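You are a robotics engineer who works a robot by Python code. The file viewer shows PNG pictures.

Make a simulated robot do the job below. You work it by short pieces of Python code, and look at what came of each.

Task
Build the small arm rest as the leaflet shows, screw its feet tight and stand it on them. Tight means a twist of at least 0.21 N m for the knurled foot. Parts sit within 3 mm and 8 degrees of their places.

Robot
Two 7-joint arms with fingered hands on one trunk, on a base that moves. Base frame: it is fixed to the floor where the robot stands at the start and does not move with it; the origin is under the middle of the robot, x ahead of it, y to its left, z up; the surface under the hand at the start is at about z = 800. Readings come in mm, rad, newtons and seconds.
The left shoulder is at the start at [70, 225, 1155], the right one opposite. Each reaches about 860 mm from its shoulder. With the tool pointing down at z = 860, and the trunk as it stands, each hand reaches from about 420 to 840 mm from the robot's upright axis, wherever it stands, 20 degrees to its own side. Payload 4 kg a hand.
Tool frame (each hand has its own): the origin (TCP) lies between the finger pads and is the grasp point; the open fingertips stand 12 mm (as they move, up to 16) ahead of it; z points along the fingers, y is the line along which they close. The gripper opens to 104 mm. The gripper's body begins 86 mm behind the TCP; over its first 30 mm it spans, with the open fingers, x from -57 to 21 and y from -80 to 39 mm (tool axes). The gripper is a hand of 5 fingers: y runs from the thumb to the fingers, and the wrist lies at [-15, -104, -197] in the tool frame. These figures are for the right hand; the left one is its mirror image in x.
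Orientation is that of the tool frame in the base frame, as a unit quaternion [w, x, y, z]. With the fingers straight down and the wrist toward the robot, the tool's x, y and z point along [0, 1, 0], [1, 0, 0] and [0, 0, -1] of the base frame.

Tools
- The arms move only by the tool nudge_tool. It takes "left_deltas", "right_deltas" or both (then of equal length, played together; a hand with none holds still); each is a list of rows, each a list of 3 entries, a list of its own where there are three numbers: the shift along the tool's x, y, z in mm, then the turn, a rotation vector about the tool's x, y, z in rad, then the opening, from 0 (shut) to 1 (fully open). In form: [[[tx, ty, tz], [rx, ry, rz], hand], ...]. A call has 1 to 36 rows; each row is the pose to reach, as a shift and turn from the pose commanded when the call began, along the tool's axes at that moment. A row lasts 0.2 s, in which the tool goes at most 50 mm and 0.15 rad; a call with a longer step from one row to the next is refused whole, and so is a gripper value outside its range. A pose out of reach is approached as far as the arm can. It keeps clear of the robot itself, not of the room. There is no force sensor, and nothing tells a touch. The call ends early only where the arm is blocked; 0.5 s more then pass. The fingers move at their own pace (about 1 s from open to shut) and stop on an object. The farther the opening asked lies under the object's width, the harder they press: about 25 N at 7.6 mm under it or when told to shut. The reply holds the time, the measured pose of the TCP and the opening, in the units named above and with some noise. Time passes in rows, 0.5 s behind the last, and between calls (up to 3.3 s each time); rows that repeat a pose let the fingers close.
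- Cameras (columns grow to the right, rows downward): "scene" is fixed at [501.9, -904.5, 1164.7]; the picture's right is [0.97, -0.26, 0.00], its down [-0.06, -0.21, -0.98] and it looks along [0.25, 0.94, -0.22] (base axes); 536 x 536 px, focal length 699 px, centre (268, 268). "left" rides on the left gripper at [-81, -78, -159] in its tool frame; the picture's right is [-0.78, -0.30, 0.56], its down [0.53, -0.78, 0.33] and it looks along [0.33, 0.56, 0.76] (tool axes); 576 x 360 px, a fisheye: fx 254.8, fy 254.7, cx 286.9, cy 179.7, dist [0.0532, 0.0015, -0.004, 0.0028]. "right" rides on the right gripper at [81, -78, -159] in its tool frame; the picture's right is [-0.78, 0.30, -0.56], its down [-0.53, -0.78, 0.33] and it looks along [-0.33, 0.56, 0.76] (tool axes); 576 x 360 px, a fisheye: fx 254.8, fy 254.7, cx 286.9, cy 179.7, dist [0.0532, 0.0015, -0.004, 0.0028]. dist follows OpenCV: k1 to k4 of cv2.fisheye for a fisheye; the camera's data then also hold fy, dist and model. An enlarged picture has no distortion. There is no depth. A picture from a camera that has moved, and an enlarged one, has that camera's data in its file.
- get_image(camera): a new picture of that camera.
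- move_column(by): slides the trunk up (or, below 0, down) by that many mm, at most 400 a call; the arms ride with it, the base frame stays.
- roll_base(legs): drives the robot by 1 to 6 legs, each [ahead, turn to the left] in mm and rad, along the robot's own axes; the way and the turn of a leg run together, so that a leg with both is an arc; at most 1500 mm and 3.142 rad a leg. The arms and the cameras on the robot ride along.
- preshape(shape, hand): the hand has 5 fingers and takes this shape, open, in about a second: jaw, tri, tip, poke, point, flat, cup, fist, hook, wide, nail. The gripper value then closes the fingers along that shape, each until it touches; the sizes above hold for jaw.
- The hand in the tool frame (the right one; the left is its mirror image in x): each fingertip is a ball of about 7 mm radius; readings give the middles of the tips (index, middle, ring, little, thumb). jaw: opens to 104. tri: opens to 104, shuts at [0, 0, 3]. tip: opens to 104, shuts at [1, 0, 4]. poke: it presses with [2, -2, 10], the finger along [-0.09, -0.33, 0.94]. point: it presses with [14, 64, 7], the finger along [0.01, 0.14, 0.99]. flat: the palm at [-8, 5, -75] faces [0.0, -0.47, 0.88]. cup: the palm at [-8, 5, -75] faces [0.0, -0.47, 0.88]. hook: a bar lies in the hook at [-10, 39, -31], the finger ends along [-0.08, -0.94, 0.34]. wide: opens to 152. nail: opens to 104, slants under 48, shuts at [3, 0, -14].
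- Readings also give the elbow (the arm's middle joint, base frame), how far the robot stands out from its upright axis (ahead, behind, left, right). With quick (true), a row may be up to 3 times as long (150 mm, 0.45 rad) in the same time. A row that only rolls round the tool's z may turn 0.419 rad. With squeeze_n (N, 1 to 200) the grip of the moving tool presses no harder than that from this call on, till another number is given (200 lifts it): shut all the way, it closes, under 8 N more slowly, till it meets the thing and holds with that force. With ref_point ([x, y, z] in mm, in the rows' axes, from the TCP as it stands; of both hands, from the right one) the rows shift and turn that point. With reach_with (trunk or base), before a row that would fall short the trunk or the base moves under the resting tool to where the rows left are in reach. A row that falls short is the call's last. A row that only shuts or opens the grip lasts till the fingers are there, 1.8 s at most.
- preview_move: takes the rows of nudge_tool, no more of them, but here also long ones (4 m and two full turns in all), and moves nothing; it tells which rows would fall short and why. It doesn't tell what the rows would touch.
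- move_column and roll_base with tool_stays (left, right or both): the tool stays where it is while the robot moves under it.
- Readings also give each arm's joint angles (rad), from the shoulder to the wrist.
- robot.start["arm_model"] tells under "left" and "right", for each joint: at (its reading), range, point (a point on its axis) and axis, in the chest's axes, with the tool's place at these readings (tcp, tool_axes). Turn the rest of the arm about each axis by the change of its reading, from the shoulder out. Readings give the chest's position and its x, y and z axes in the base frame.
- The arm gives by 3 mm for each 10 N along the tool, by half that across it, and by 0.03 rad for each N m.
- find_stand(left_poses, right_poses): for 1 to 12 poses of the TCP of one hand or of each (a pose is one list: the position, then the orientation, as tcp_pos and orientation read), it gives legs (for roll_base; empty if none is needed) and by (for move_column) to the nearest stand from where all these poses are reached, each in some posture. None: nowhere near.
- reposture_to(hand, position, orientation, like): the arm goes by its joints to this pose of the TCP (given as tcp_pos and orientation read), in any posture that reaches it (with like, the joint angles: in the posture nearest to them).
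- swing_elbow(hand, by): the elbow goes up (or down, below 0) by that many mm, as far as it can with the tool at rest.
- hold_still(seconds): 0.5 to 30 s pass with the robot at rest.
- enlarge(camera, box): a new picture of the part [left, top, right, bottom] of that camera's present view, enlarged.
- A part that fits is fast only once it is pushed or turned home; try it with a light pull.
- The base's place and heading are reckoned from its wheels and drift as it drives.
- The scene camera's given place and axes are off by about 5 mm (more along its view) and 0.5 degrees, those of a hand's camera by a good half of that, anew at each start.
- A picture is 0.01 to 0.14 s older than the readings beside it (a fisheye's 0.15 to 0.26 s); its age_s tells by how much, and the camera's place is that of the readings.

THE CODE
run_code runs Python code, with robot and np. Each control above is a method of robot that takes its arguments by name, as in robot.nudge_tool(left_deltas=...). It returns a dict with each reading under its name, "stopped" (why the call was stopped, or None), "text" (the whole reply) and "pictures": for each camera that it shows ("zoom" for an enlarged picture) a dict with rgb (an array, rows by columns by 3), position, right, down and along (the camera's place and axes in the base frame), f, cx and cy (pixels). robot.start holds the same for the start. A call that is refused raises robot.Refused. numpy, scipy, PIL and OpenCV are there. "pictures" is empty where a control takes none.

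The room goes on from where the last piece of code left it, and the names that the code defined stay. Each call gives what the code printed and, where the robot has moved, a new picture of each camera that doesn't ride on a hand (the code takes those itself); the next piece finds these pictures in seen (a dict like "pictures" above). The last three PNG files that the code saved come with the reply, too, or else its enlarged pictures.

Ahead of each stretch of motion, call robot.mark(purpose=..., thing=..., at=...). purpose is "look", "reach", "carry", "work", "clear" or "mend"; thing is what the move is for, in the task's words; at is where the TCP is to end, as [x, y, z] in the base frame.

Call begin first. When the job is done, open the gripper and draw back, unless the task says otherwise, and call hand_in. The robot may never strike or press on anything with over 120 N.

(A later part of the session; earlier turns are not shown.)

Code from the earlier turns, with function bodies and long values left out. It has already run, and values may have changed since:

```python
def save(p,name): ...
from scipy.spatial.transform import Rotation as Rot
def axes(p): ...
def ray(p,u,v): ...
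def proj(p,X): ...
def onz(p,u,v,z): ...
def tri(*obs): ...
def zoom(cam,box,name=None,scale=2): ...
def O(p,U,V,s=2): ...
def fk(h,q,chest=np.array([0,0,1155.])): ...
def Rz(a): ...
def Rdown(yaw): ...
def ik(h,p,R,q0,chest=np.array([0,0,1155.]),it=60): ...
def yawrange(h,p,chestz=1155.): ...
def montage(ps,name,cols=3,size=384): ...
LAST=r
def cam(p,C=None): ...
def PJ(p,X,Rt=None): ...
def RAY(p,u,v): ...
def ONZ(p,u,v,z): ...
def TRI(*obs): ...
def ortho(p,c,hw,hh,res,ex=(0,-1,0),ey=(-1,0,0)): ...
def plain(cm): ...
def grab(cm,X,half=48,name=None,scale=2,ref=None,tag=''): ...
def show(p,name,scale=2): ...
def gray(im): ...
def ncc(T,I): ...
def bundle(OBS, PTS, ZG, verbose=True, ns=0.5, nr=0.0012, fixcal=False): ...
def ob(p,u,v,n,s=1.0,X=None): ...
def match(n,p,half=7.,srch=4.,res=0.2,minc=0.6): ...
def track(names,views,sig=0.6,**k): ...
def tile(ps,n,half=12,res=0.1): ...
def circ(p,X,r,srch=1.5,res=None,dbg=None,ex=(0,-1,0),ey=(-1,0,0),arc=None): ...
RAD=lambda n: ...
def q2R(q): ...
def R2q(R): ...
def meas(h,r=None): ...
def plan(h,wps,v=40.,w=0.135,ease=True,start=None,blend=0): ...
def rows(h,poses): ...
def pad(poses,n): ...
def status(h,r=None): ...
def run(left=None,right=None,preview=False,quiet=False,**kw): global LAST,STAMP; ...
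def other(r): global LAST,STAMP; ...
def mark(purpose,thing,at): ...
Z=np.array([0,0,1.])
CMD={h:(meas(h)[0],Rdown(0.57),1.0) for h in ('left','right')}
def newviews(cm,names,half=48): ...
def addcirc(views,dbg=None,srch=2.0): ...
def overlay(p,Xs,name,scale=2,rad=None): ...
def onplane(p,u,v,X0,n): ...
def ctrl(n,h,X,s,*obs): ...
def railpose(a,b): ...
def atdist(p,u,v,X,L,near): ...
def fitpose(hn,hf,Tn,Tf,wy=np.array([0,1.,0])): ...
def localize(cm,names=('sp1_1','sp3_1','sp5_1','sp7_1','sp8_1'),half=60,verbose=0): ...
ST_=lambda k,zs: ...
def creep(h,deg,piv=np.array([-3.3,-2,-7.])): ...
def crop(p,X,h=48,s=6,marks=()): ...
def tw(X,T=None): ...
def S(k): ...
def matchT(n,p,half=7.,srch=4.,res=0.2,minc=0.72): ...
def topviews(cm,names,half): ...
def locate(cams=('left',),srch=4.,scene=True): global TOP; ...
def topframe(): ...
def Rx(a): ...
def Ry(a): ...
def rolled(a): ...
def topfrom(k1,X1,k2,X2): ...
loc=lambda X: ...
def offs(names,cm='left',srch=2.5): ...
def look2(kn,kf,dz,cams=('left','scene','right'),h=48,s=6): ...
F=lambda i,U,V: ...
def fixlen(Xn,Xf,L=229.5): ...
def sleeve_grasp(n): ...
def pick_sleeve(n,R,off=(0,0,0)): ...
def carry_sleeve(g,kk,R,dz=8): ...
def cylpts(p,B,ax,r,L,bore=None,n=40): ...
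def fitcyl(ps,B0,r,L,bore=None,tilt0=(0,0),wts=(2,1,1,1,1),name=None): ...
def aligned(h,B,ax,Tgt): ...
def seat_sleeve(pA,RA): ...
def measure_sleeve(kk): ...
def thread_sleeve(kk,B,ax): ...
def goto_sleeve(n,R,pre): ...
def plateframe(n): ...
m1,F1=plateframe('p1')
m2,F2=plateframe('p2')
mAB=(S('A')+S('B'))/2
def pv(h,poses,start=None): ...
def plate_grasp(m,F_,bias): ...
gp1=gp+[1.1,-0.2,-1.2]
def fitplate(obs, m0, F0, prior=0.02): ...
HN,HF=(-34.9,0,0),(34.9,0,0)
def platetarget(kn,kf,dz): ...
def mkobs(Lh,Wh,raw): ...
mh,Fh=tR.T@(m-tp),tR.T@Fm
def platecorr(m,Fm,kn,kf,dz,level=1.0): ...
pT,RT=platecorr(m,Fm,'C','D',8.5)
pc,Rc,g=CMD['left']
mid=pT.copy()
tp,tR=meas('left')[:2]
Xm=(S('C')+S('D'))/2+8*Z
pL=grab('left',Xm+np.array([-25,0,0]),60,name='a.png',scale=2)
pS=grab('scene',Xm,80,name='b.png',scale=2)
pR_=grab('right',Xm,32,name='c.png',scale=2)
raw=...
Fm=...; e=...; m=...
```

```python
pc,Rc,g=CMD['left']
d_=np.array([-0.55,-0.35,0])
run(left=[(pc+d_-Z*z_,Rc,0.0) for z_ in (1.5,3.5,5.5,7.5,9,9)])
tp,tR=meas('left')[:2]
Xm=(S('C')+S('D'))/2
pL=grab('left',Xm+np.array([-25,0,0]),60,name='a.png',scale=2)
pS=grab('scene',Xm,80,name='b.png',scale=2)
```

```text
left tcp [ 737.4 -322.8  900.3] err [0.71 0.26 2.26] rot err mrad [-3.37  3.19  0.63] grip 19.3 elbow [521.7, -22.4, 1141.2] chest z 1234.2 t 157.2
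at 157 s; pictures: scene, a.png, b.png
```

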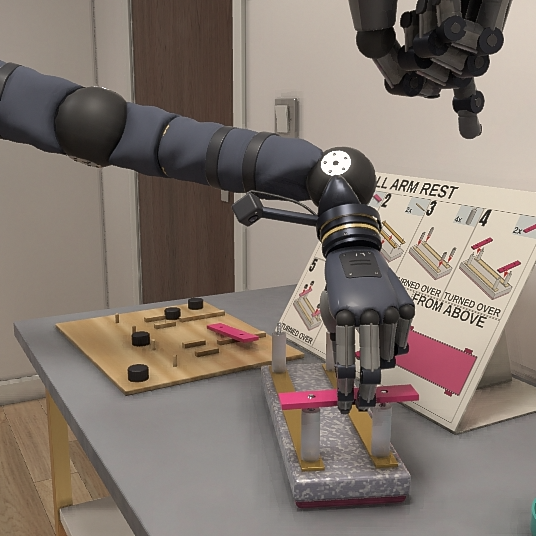

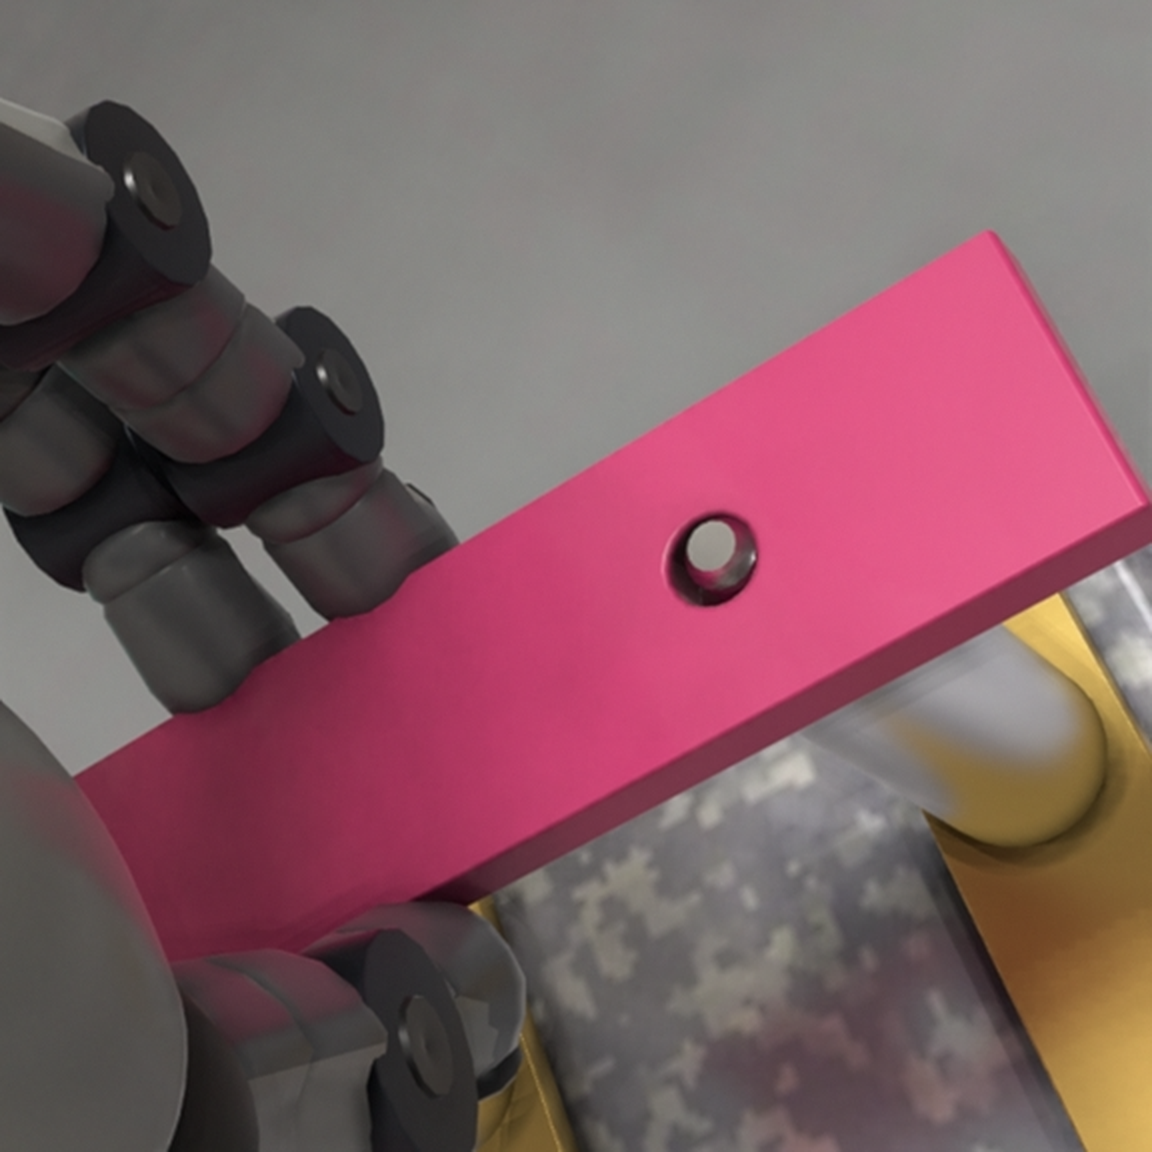

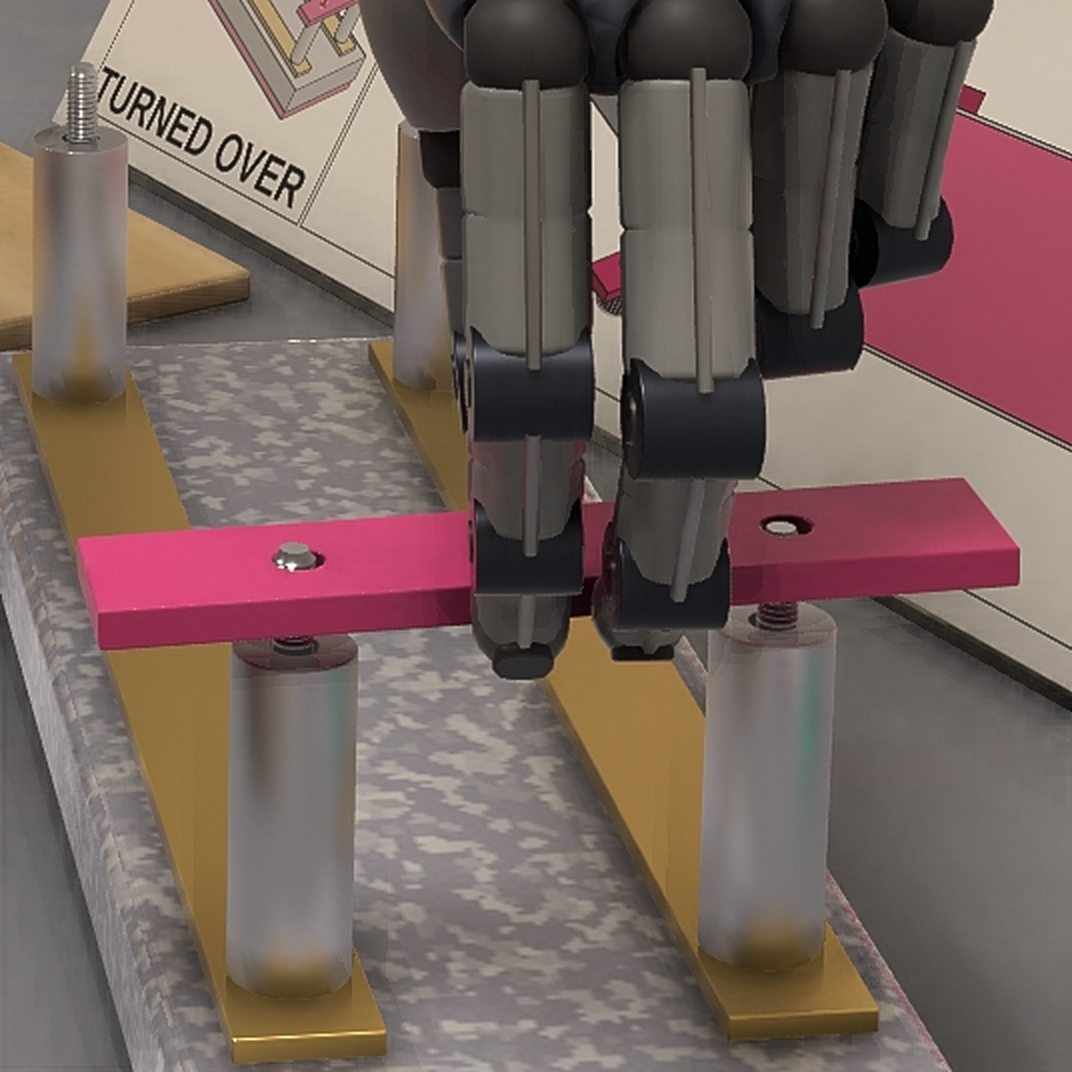

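```python
pc,Rc,g=CMD['left']
d_=np.array([-0.6,0.1,0])
P_=[(pc+d_-Z*z_,Rc,0.0) for z_ in (1.5,4,6.5,8.3)]
run(left=P_+[P_[-1]])
pS=grab('scene',Xm,80,name='b.png',scale=2)
```

```text
left tcp [ 736.2 -323.9  892.4] err [ 0.11 -0.94  2.66] rot err mrad [-3.37  3.19  0.63] grip 19.3 elbow [517.4, -25.5, 1134.0] chest z 1234.2 t 158.3
at 158 s; pictures: scene, b.png
```

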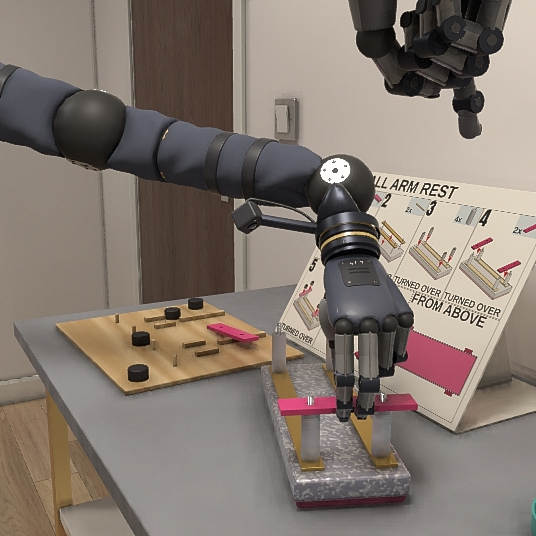

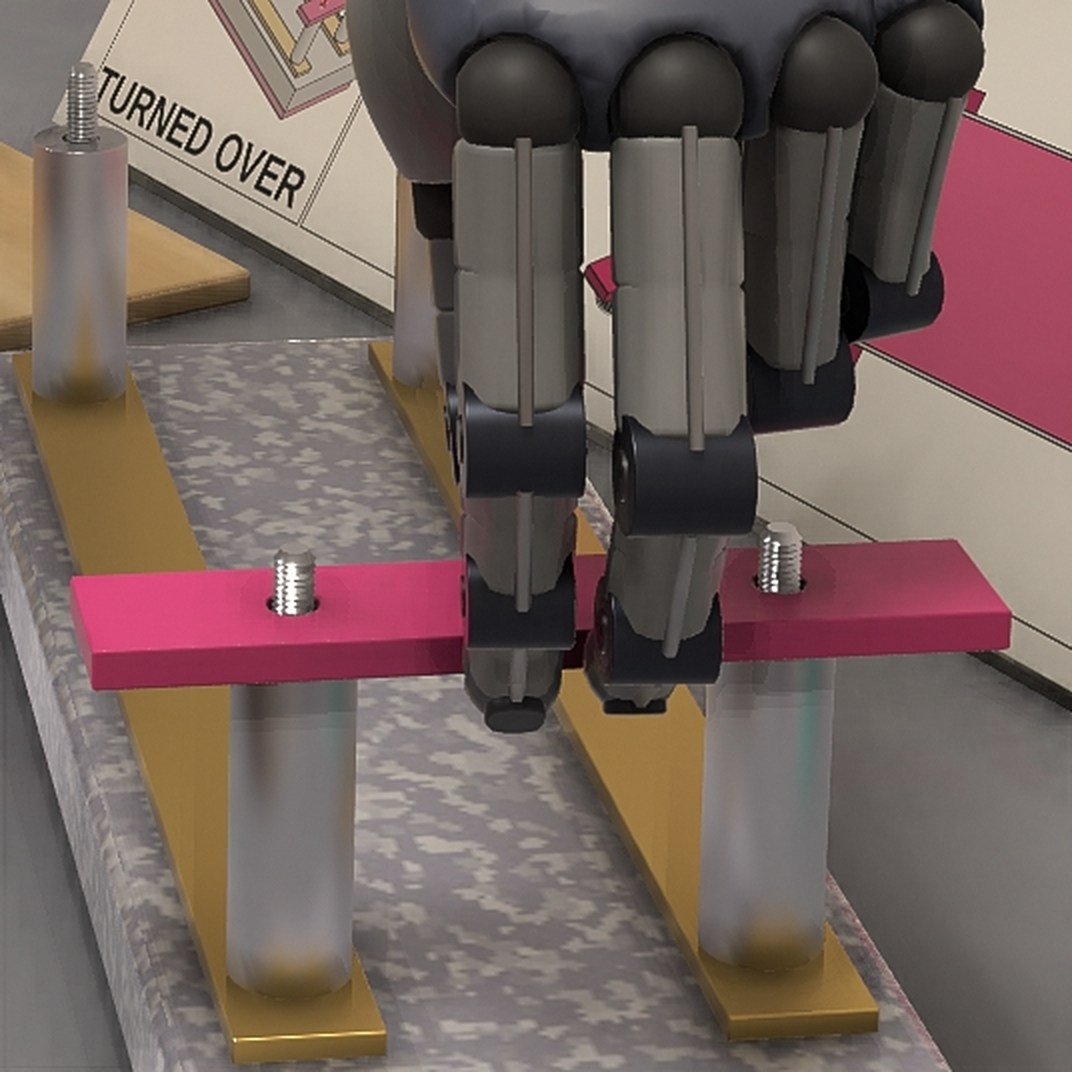

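```python
print(F1.T@(gp1-m1))
p2=grab('scene',m2,45)
overlay(p2,[m2+F2@np.array(a) for a in [HN,HF,(-64.3,12.7,0),(-64.3,-12.7,0),(64.3,12.7,0),(64.3,-12.7,0)]],'a.png',2)
print(F2,m2)
```

```text
[ 3.58 -0.92  0.75]
[[-0.29  0.96  0.03]
 [ 0.95  0.29 -0.1 ]
 [-0.1  -0.   -0.99]] [712.72 135.99 821.08]
at 158 s; pictures: a.png
```

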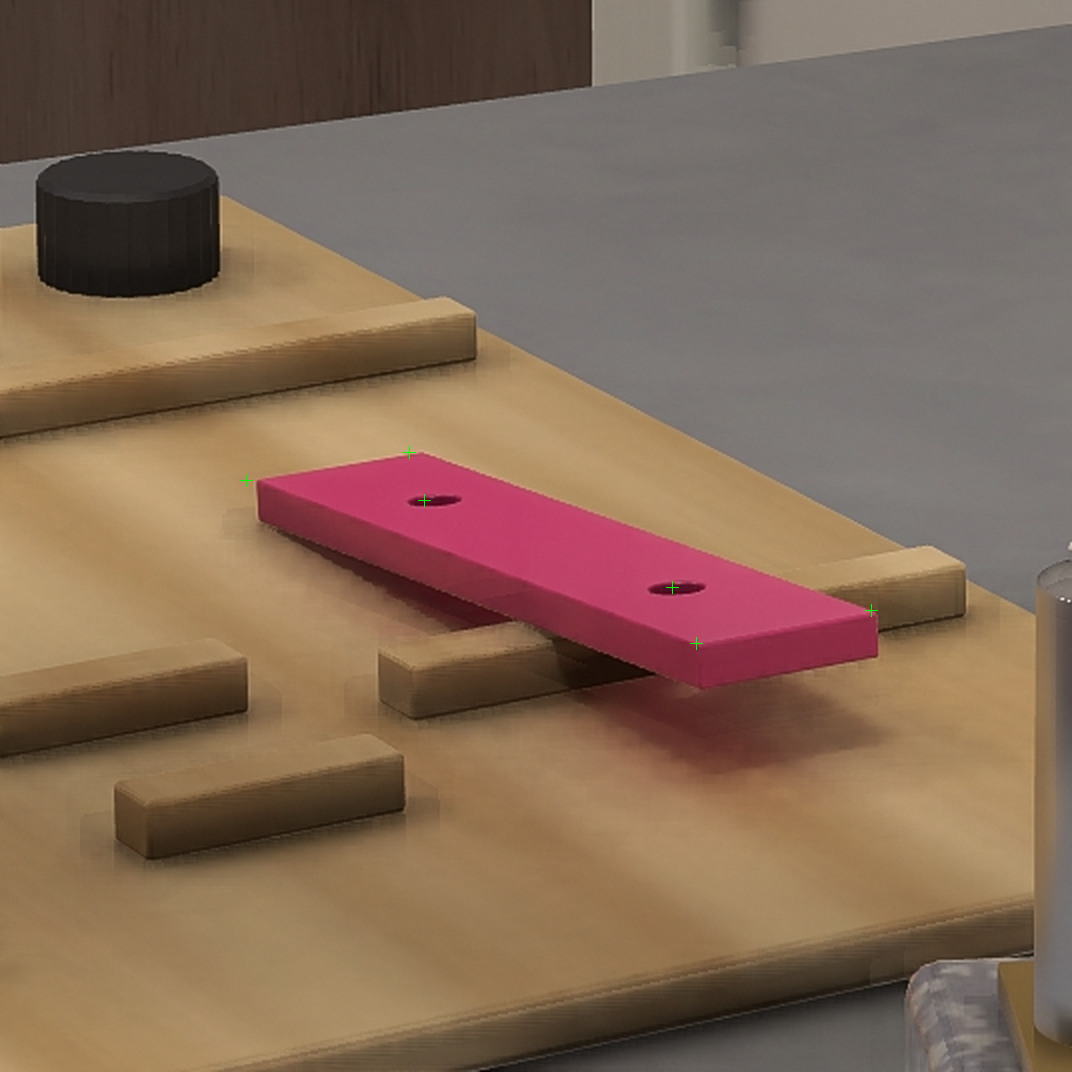

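```python
pc,Rc,g=CMD['left']
m2=m2+np.array([1.2,0.3,0]); F2=Rz(np.radians(-0.5))@F2 if Rz(0.1)[0,0]<0.999 else Rz(-0.5)@F2
G2=F2@Rx(-3)
gp2=m2+F2@np.array([4.5,0,1.9])+np.array([1.1,-0.2,0])
g40=40/104
mark('clear','pink cross plate',pc+Z*45)
run(left=[(pc,Rc,g40)]+plan('left',[(pc+Z*30,Rc,g40)],v=20,ease=False,start=(pc,Rc,g40)),quiet=True)
mark('reach','second pink cross plate',gp2)
hov=gp2-G2[:,2]*22
P_=plan('left',[(np.array([728,-270,945.]),Rdown(-90),g40),(np.array([705,20,940.]),Rdown(-5),g40),(hov+Z*30,G2,g40),(hov,G2,g40,15)],v=48,blend=30)
P_.append(P_[-1]); print(len(P_))
run(left=P_)
pL=grab('left',m2,75,name='a.png',scale=2)
overlay(pL,[m2+F2@np.array(a) for a in [HN,HF,(-64.3,12.7,0),(-64.3,-12.7,0),(64.3,12.7,0),(64.3,-12.7,0)]],'a.png',2)
pS=grab('scene',m2+10*Z,55,name='b.png',scale=2)
```

```text
20
left tcp [711.3 140.7 842. ] err [-0.78 -1.33  1.42] rot err mrad [-1.27  2.53  0.81] grip 38.6 elbow [388.5, 342.3, 1159.1] chest z 1232.3 t 164.5
at 164 s; pictures: scene, a.png, b.png
```

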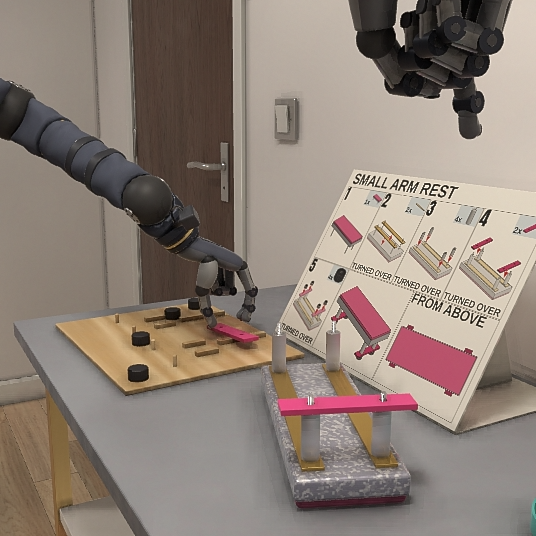

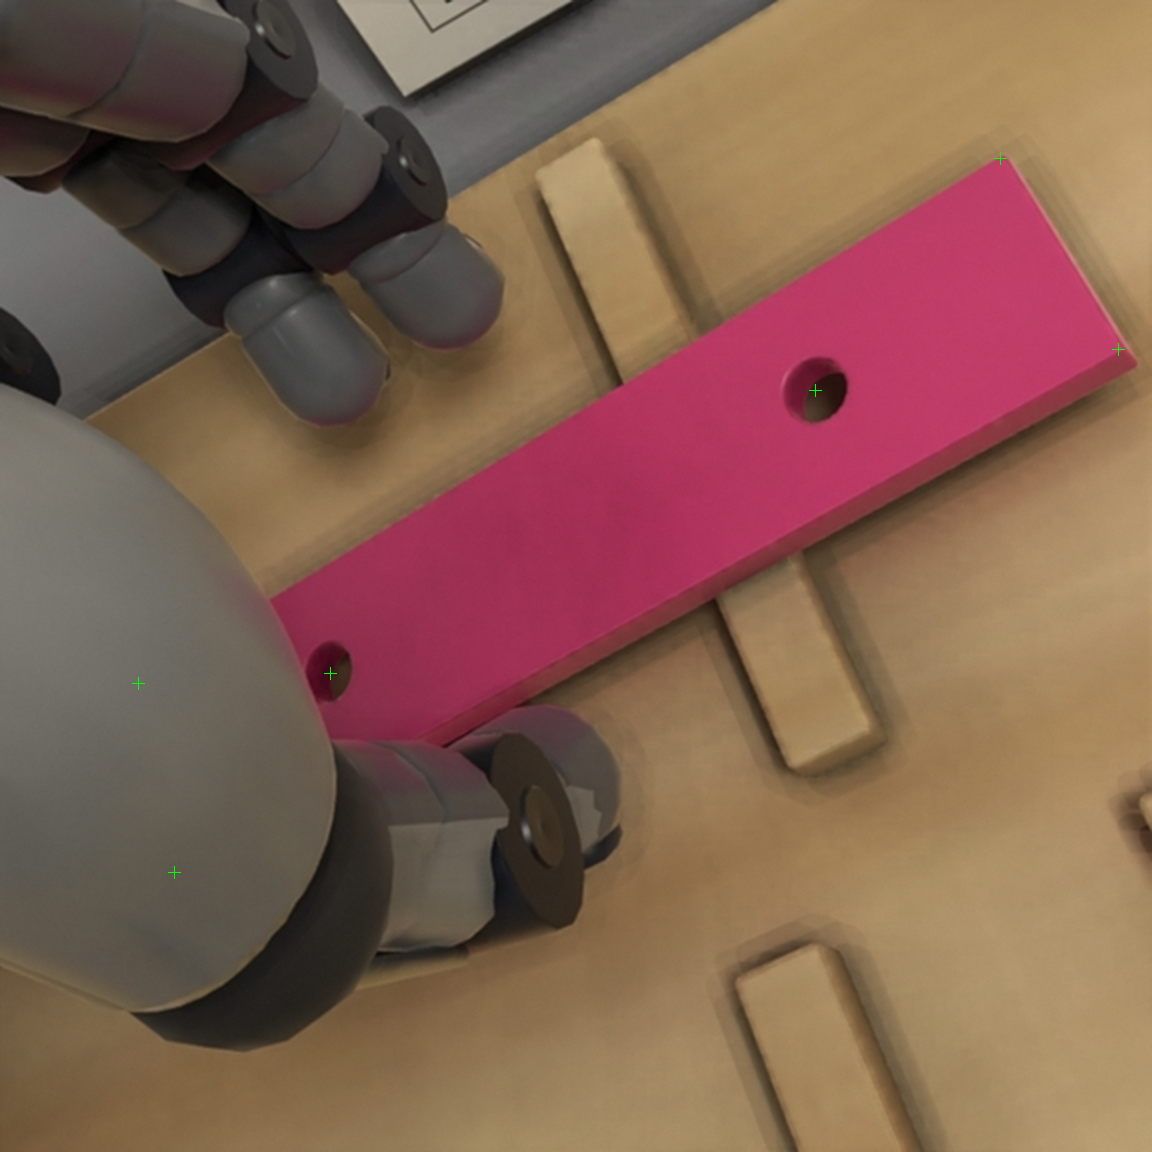

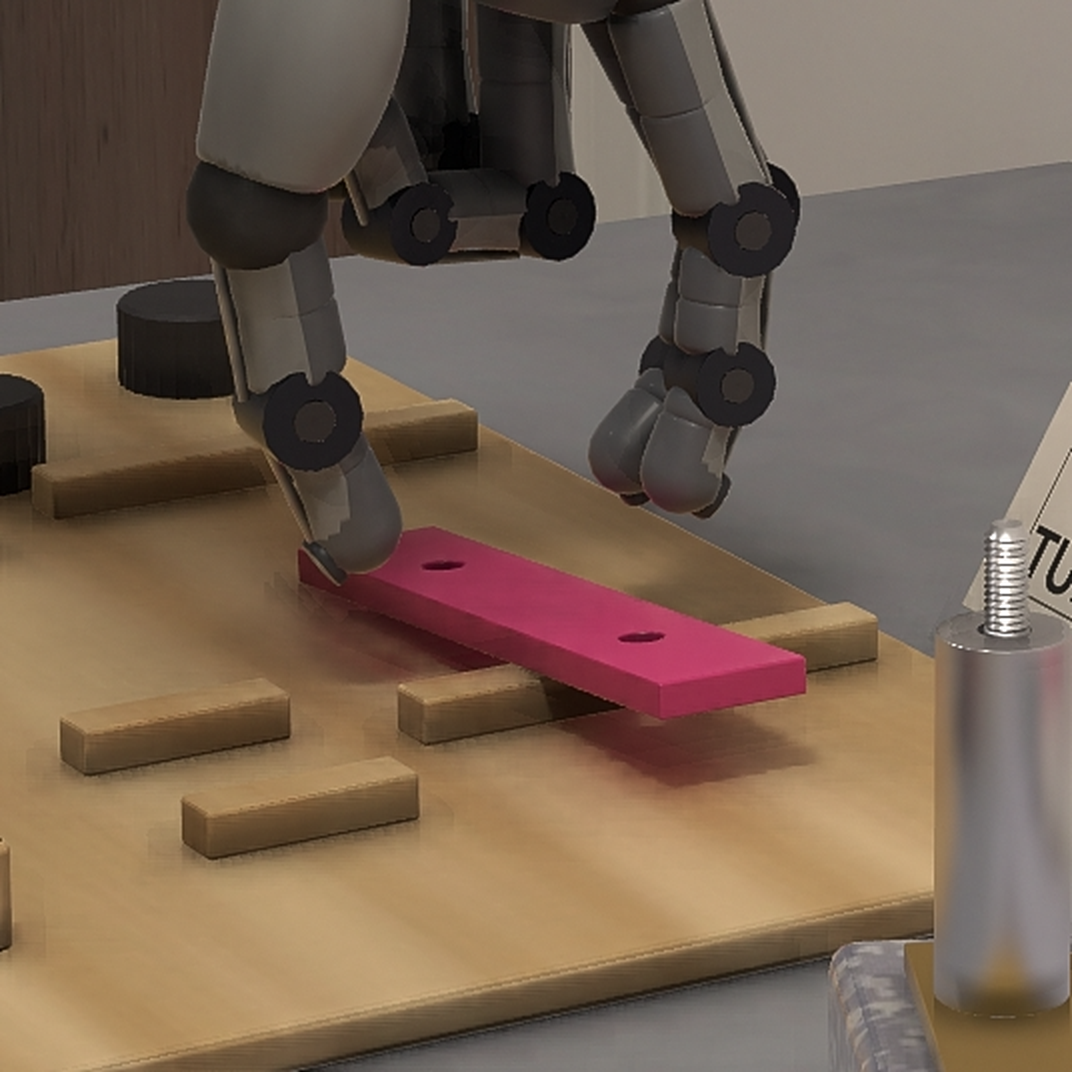

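```python
gp2b=m2+F2@np.array([5.5,-0.5,1.9])+np.array([0.3,0.5,0])
g33=33/104
P_=plan('left',[(gp2b,G2,g33)],v=8,ease=False)
run(left=P_+[P_[-1]])
tp,tR=meas('left')[:2]
print([np.round(F2.T@(tp+tR@np.array(t)-m2),1) for t in np.array(LAST['left_fingertips'])[[0,1,4]]])
pS=grab('scene',m2+10*Z,55,name='b.png',scale=2)
```

```text
left tcp [711.7 141.4 820.5] err [-0.56 -0.31  1.88] rot err mrad [-1.25  2.64  2.  ] grip 32.9 elbow [393.0, 333.8, 1148.3] chest z 1232.3 t 165.4
[array([-3.5, 24.2,  3.3]), array([15.1, 23.7,  2.9]), array([  5.2, -24.2,   3.5])]
at 165 s; pictures: scene, b.png
```

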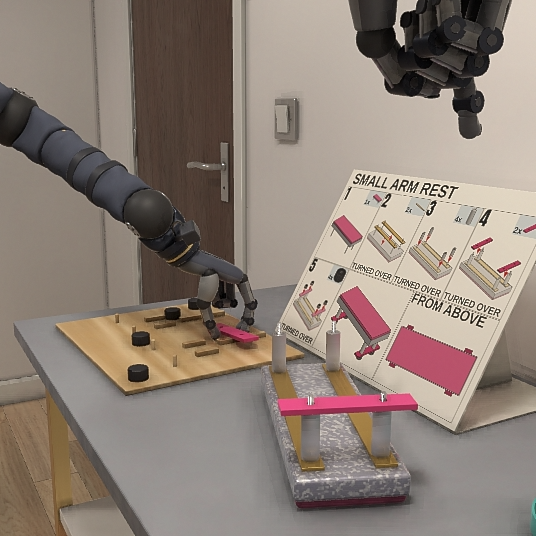

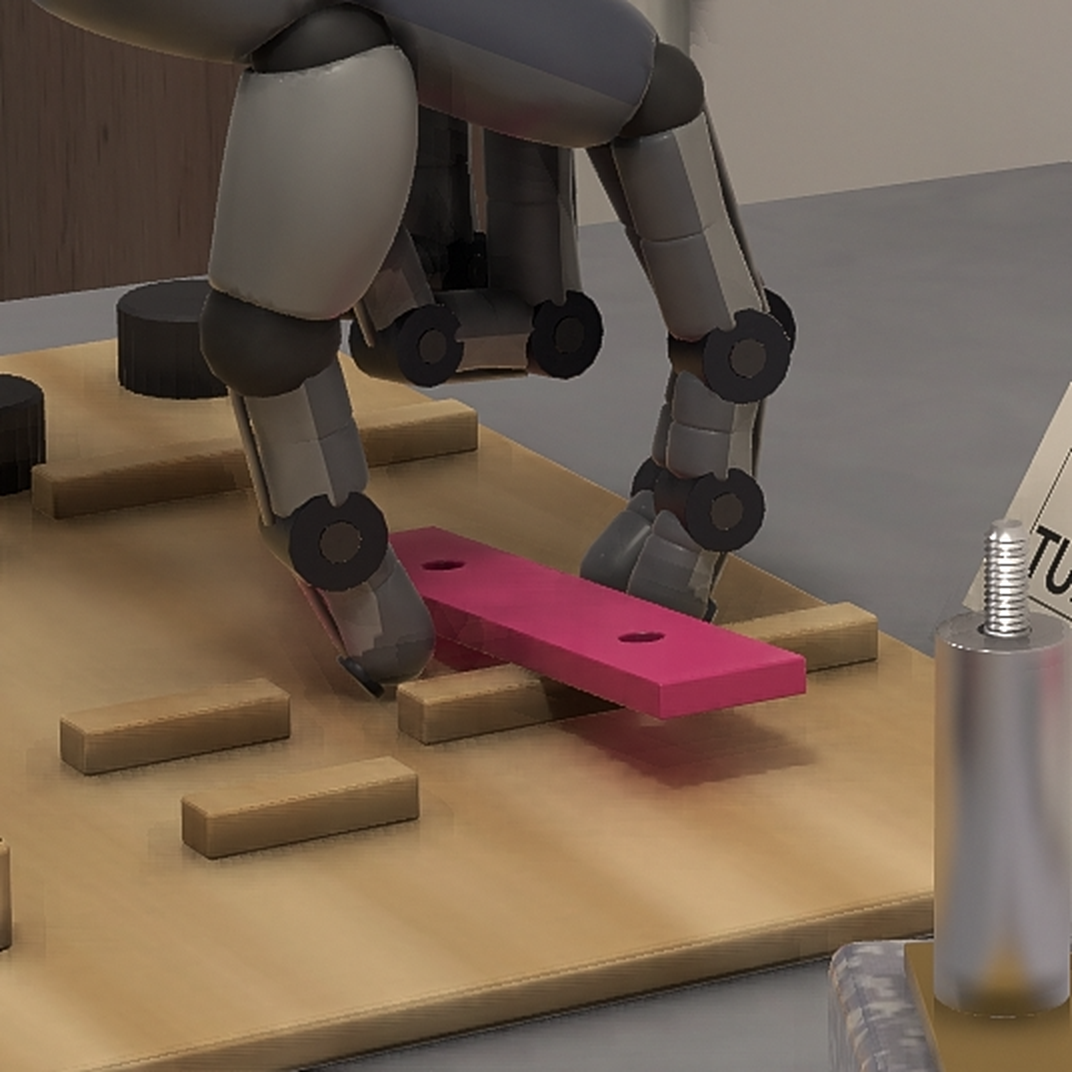

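```python
pc,Rc,g=CMD['left']
run(left=[(pc,Rc,0.0),(pc,Rc,0.0)],squeeze_n=10)
mark('carry','second pink cross plate',mAB+Z*12)
P_=plan('left',[(pc+Z*15,Rc,0.0,8),(pc+Z*75+np.array([0,-8,0]),Rc,0.0,25)],ease=False)
P_.append(P_[-1])
run(left=P_)
tp,tR=meas('left')[:2]
pL=grab('left',tp+tR@np.array([-25,0,0]),65,name='a.png',scale=2)
pS=grab('scene',tp,55,name='b.png',scale=2)
print(LAST['left_fingertips'])
```

```text
left tcp [710.5 141.3 821.2] err [-1.76 -0.41  2.58] rot err mrad [-0.08  4.13  0.79] grip 20.9 elbow [387.8, 336.0, 1150.8] chest z 1232.3 t 166.9
left tcp [712.5 134.9 895.5] err [0.24 1.19 1.88] rot err mrad [0.23 1.46 3.72] grip 20.9 elbow [384.7, 346.0, 1177.4] chest z 1233.8 t 168.5
[[-9.7, 15.6, 4.2], [9.3, 16.9, 3.9], [24.5, -5.0, -64.8], [36.9, -5.4, -70.3], [-0.3, -20.8, 3.3]]
at 169 s; pictures: scene, a.png, b.png
```

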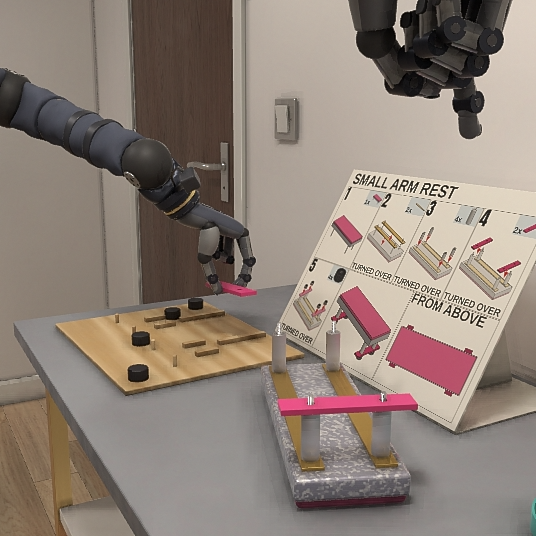

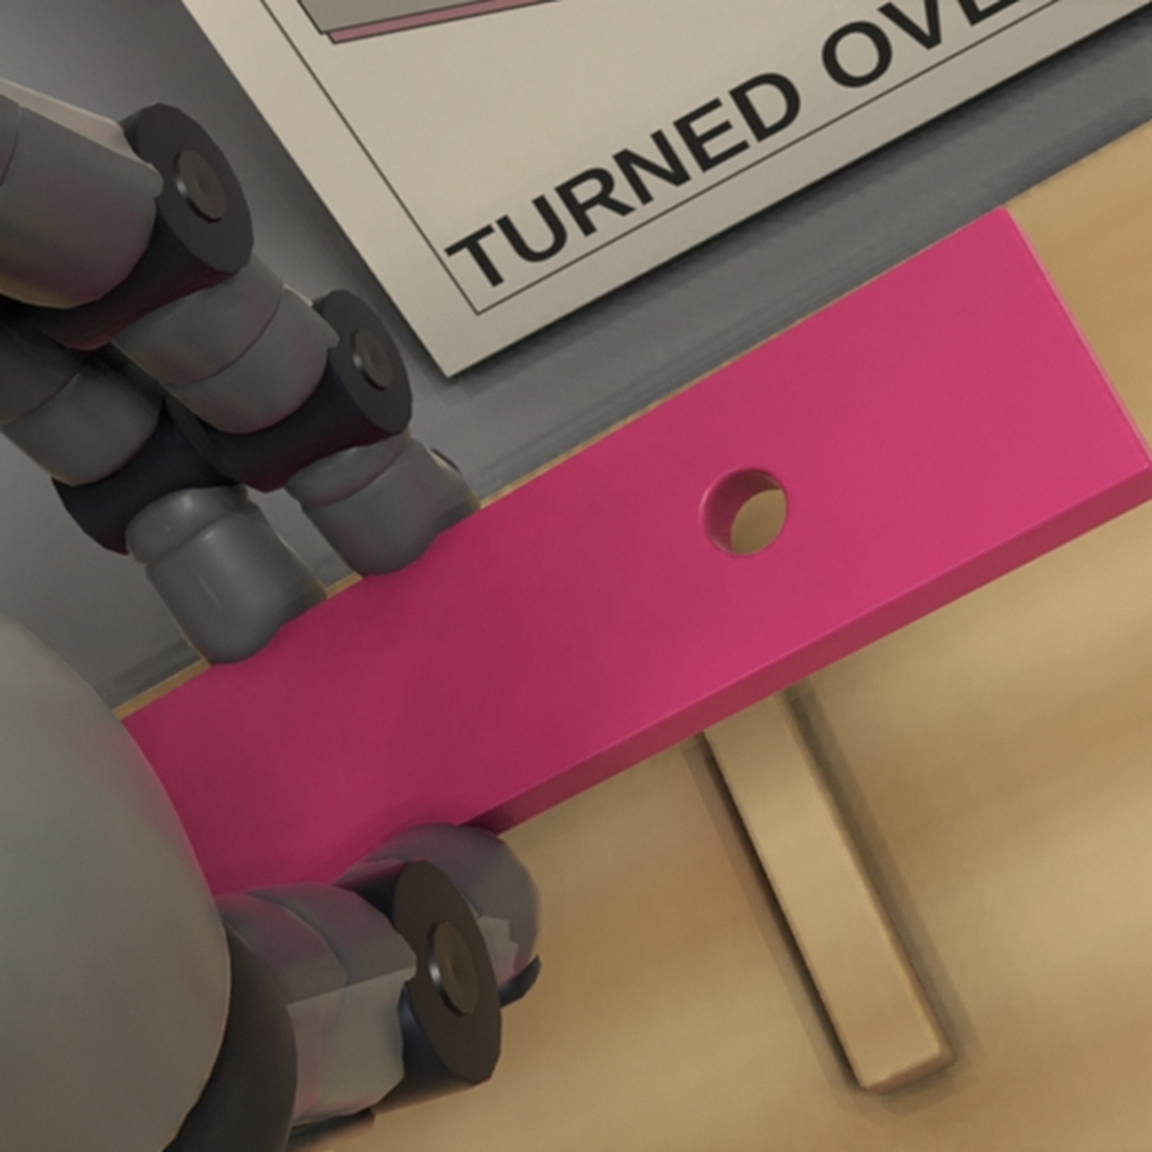

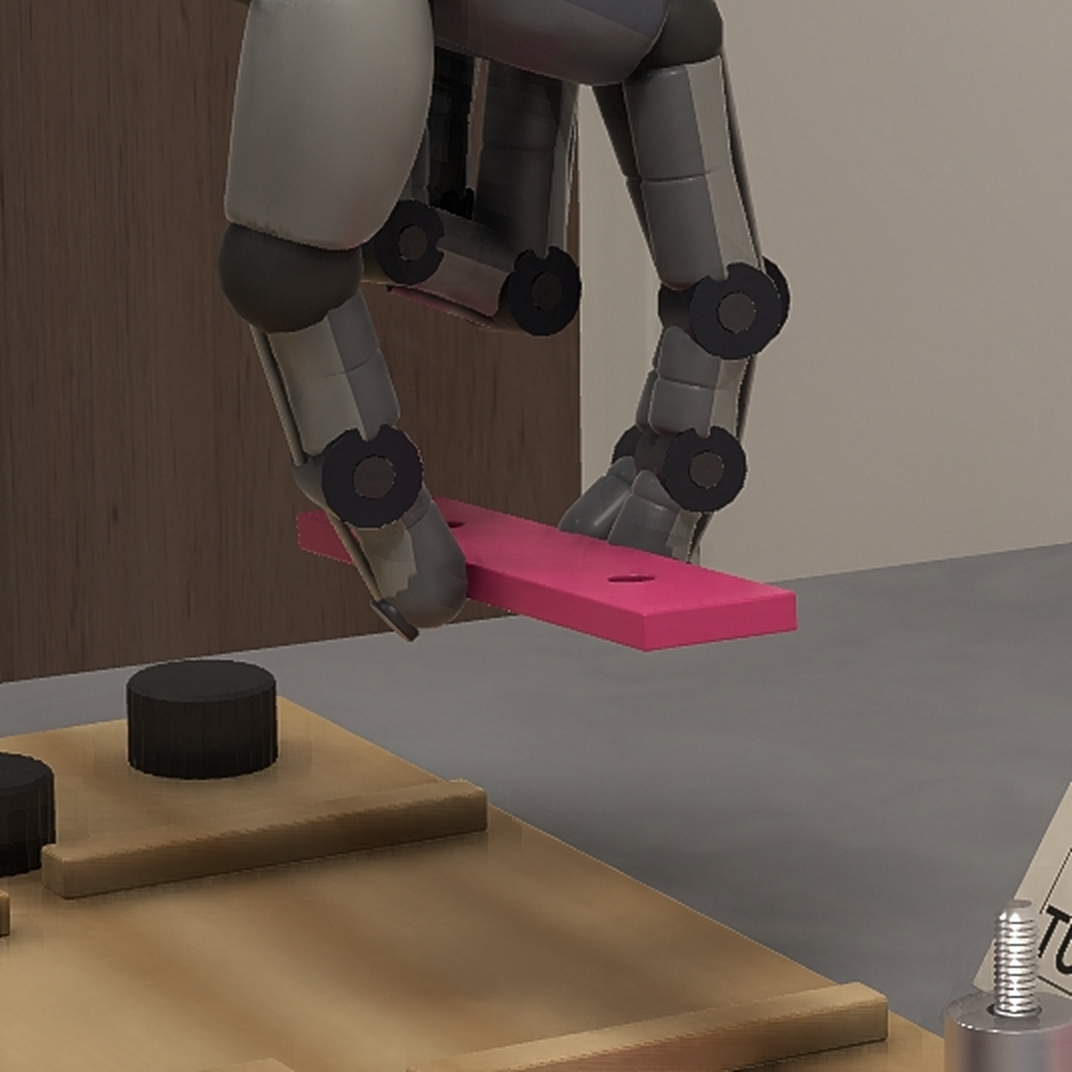

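```python
raw=[('h',-1,O(pL,745,511)),('c',(-1,1,0),O(pL,1002,208)),('e',(1,0),O(pL,121,720)),('e',(1,0),O(pL,483,508)),('e',(-1,6),O(pL,505,832)),('e',(-1,6),O(pL,1150,500)),
('h',-1,O(pS,631,577)),('c',(-1,-1,0),O(pS,645,616)),('c',(-1,1,0),O(pS,796,593)),('c',(1,-1,0),O(pS,297,514)),('c',(-1,-1,6),O(pS,646,651)),('c',(-1,1,6),O(pS,796,628))]
m,Fm,e=fitplate(mkobs(64.3,12.7,raw),tp,tR); mh,Fh=tR.T@(m-tp),tR.T@Fm
print(mh,np.degrees(Rot.from_matrix(Fh).as_rotvec()),np.sqrt((e**2).mean()))
pT,RT=platetarget('A','B',6+7)
P_=plan('left',[(np.array([735,30,940.]),Rdown(-45),0.0),(pT+np.array([-3,15,18.]),RT,0.0),(pT,RT,0.0,10)],v=40,blend=20)
P_.append(P_[-1]); print(len(P_),pT)
run(left=P_,preview=True)
```

```text
[-6.02 -3.95  0.68] [2.   0.24 2.06] 0.20721796667829198
19 [770.46 -99.37 914.26]
19 rows: every row is in reach
left fingertips at the last pose, as now bent (base frame): [[759.0, -114.0, 912.0], [777.0, -117.0, 912.0], [796.0, -95.0, 980.0], [808.0, -95.0, 985.0], [772.0, -80.0, 912.0]]
at 169 s; pictures: scene
```

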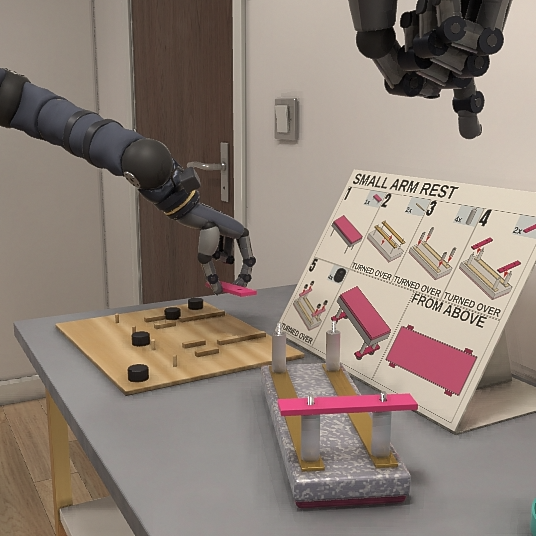

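```python
run(left=P_)
locate(('left','right'))
tp,tR=meas('left')[:2]
Xm=(S('A')+S('B'))/2+15*Z
pL=grab('left',Xm+np.array([-25,0,0]),60,name='a.png',scale=2)
pS=grab('scene',Xm,60,name='b.png',scale=2)
pR_=grab('right',Xm,32,name='c.png',scale=2)
```

```text
left tcp [770.5 -99.5 916.3] err [ 0.04 -0.13  2.04] rot err mrad [ 0.69  3.43 -0.54] grip 20.9 elbow [524.7, 155.3, 1158.5] chest z 1235.4 t 172.5
top [28.25  1.34 40.42] n {'scene': 16, 'left': 34, 'right': 63} rms 0.21 cam [-0.69 -0.52  0.3   0.3   0.62  0.03 -0.01  0.05  0.13  0.26 -0.1   1.03]
at 172 s; pictures: scene, a.png, b.png, c.png
```

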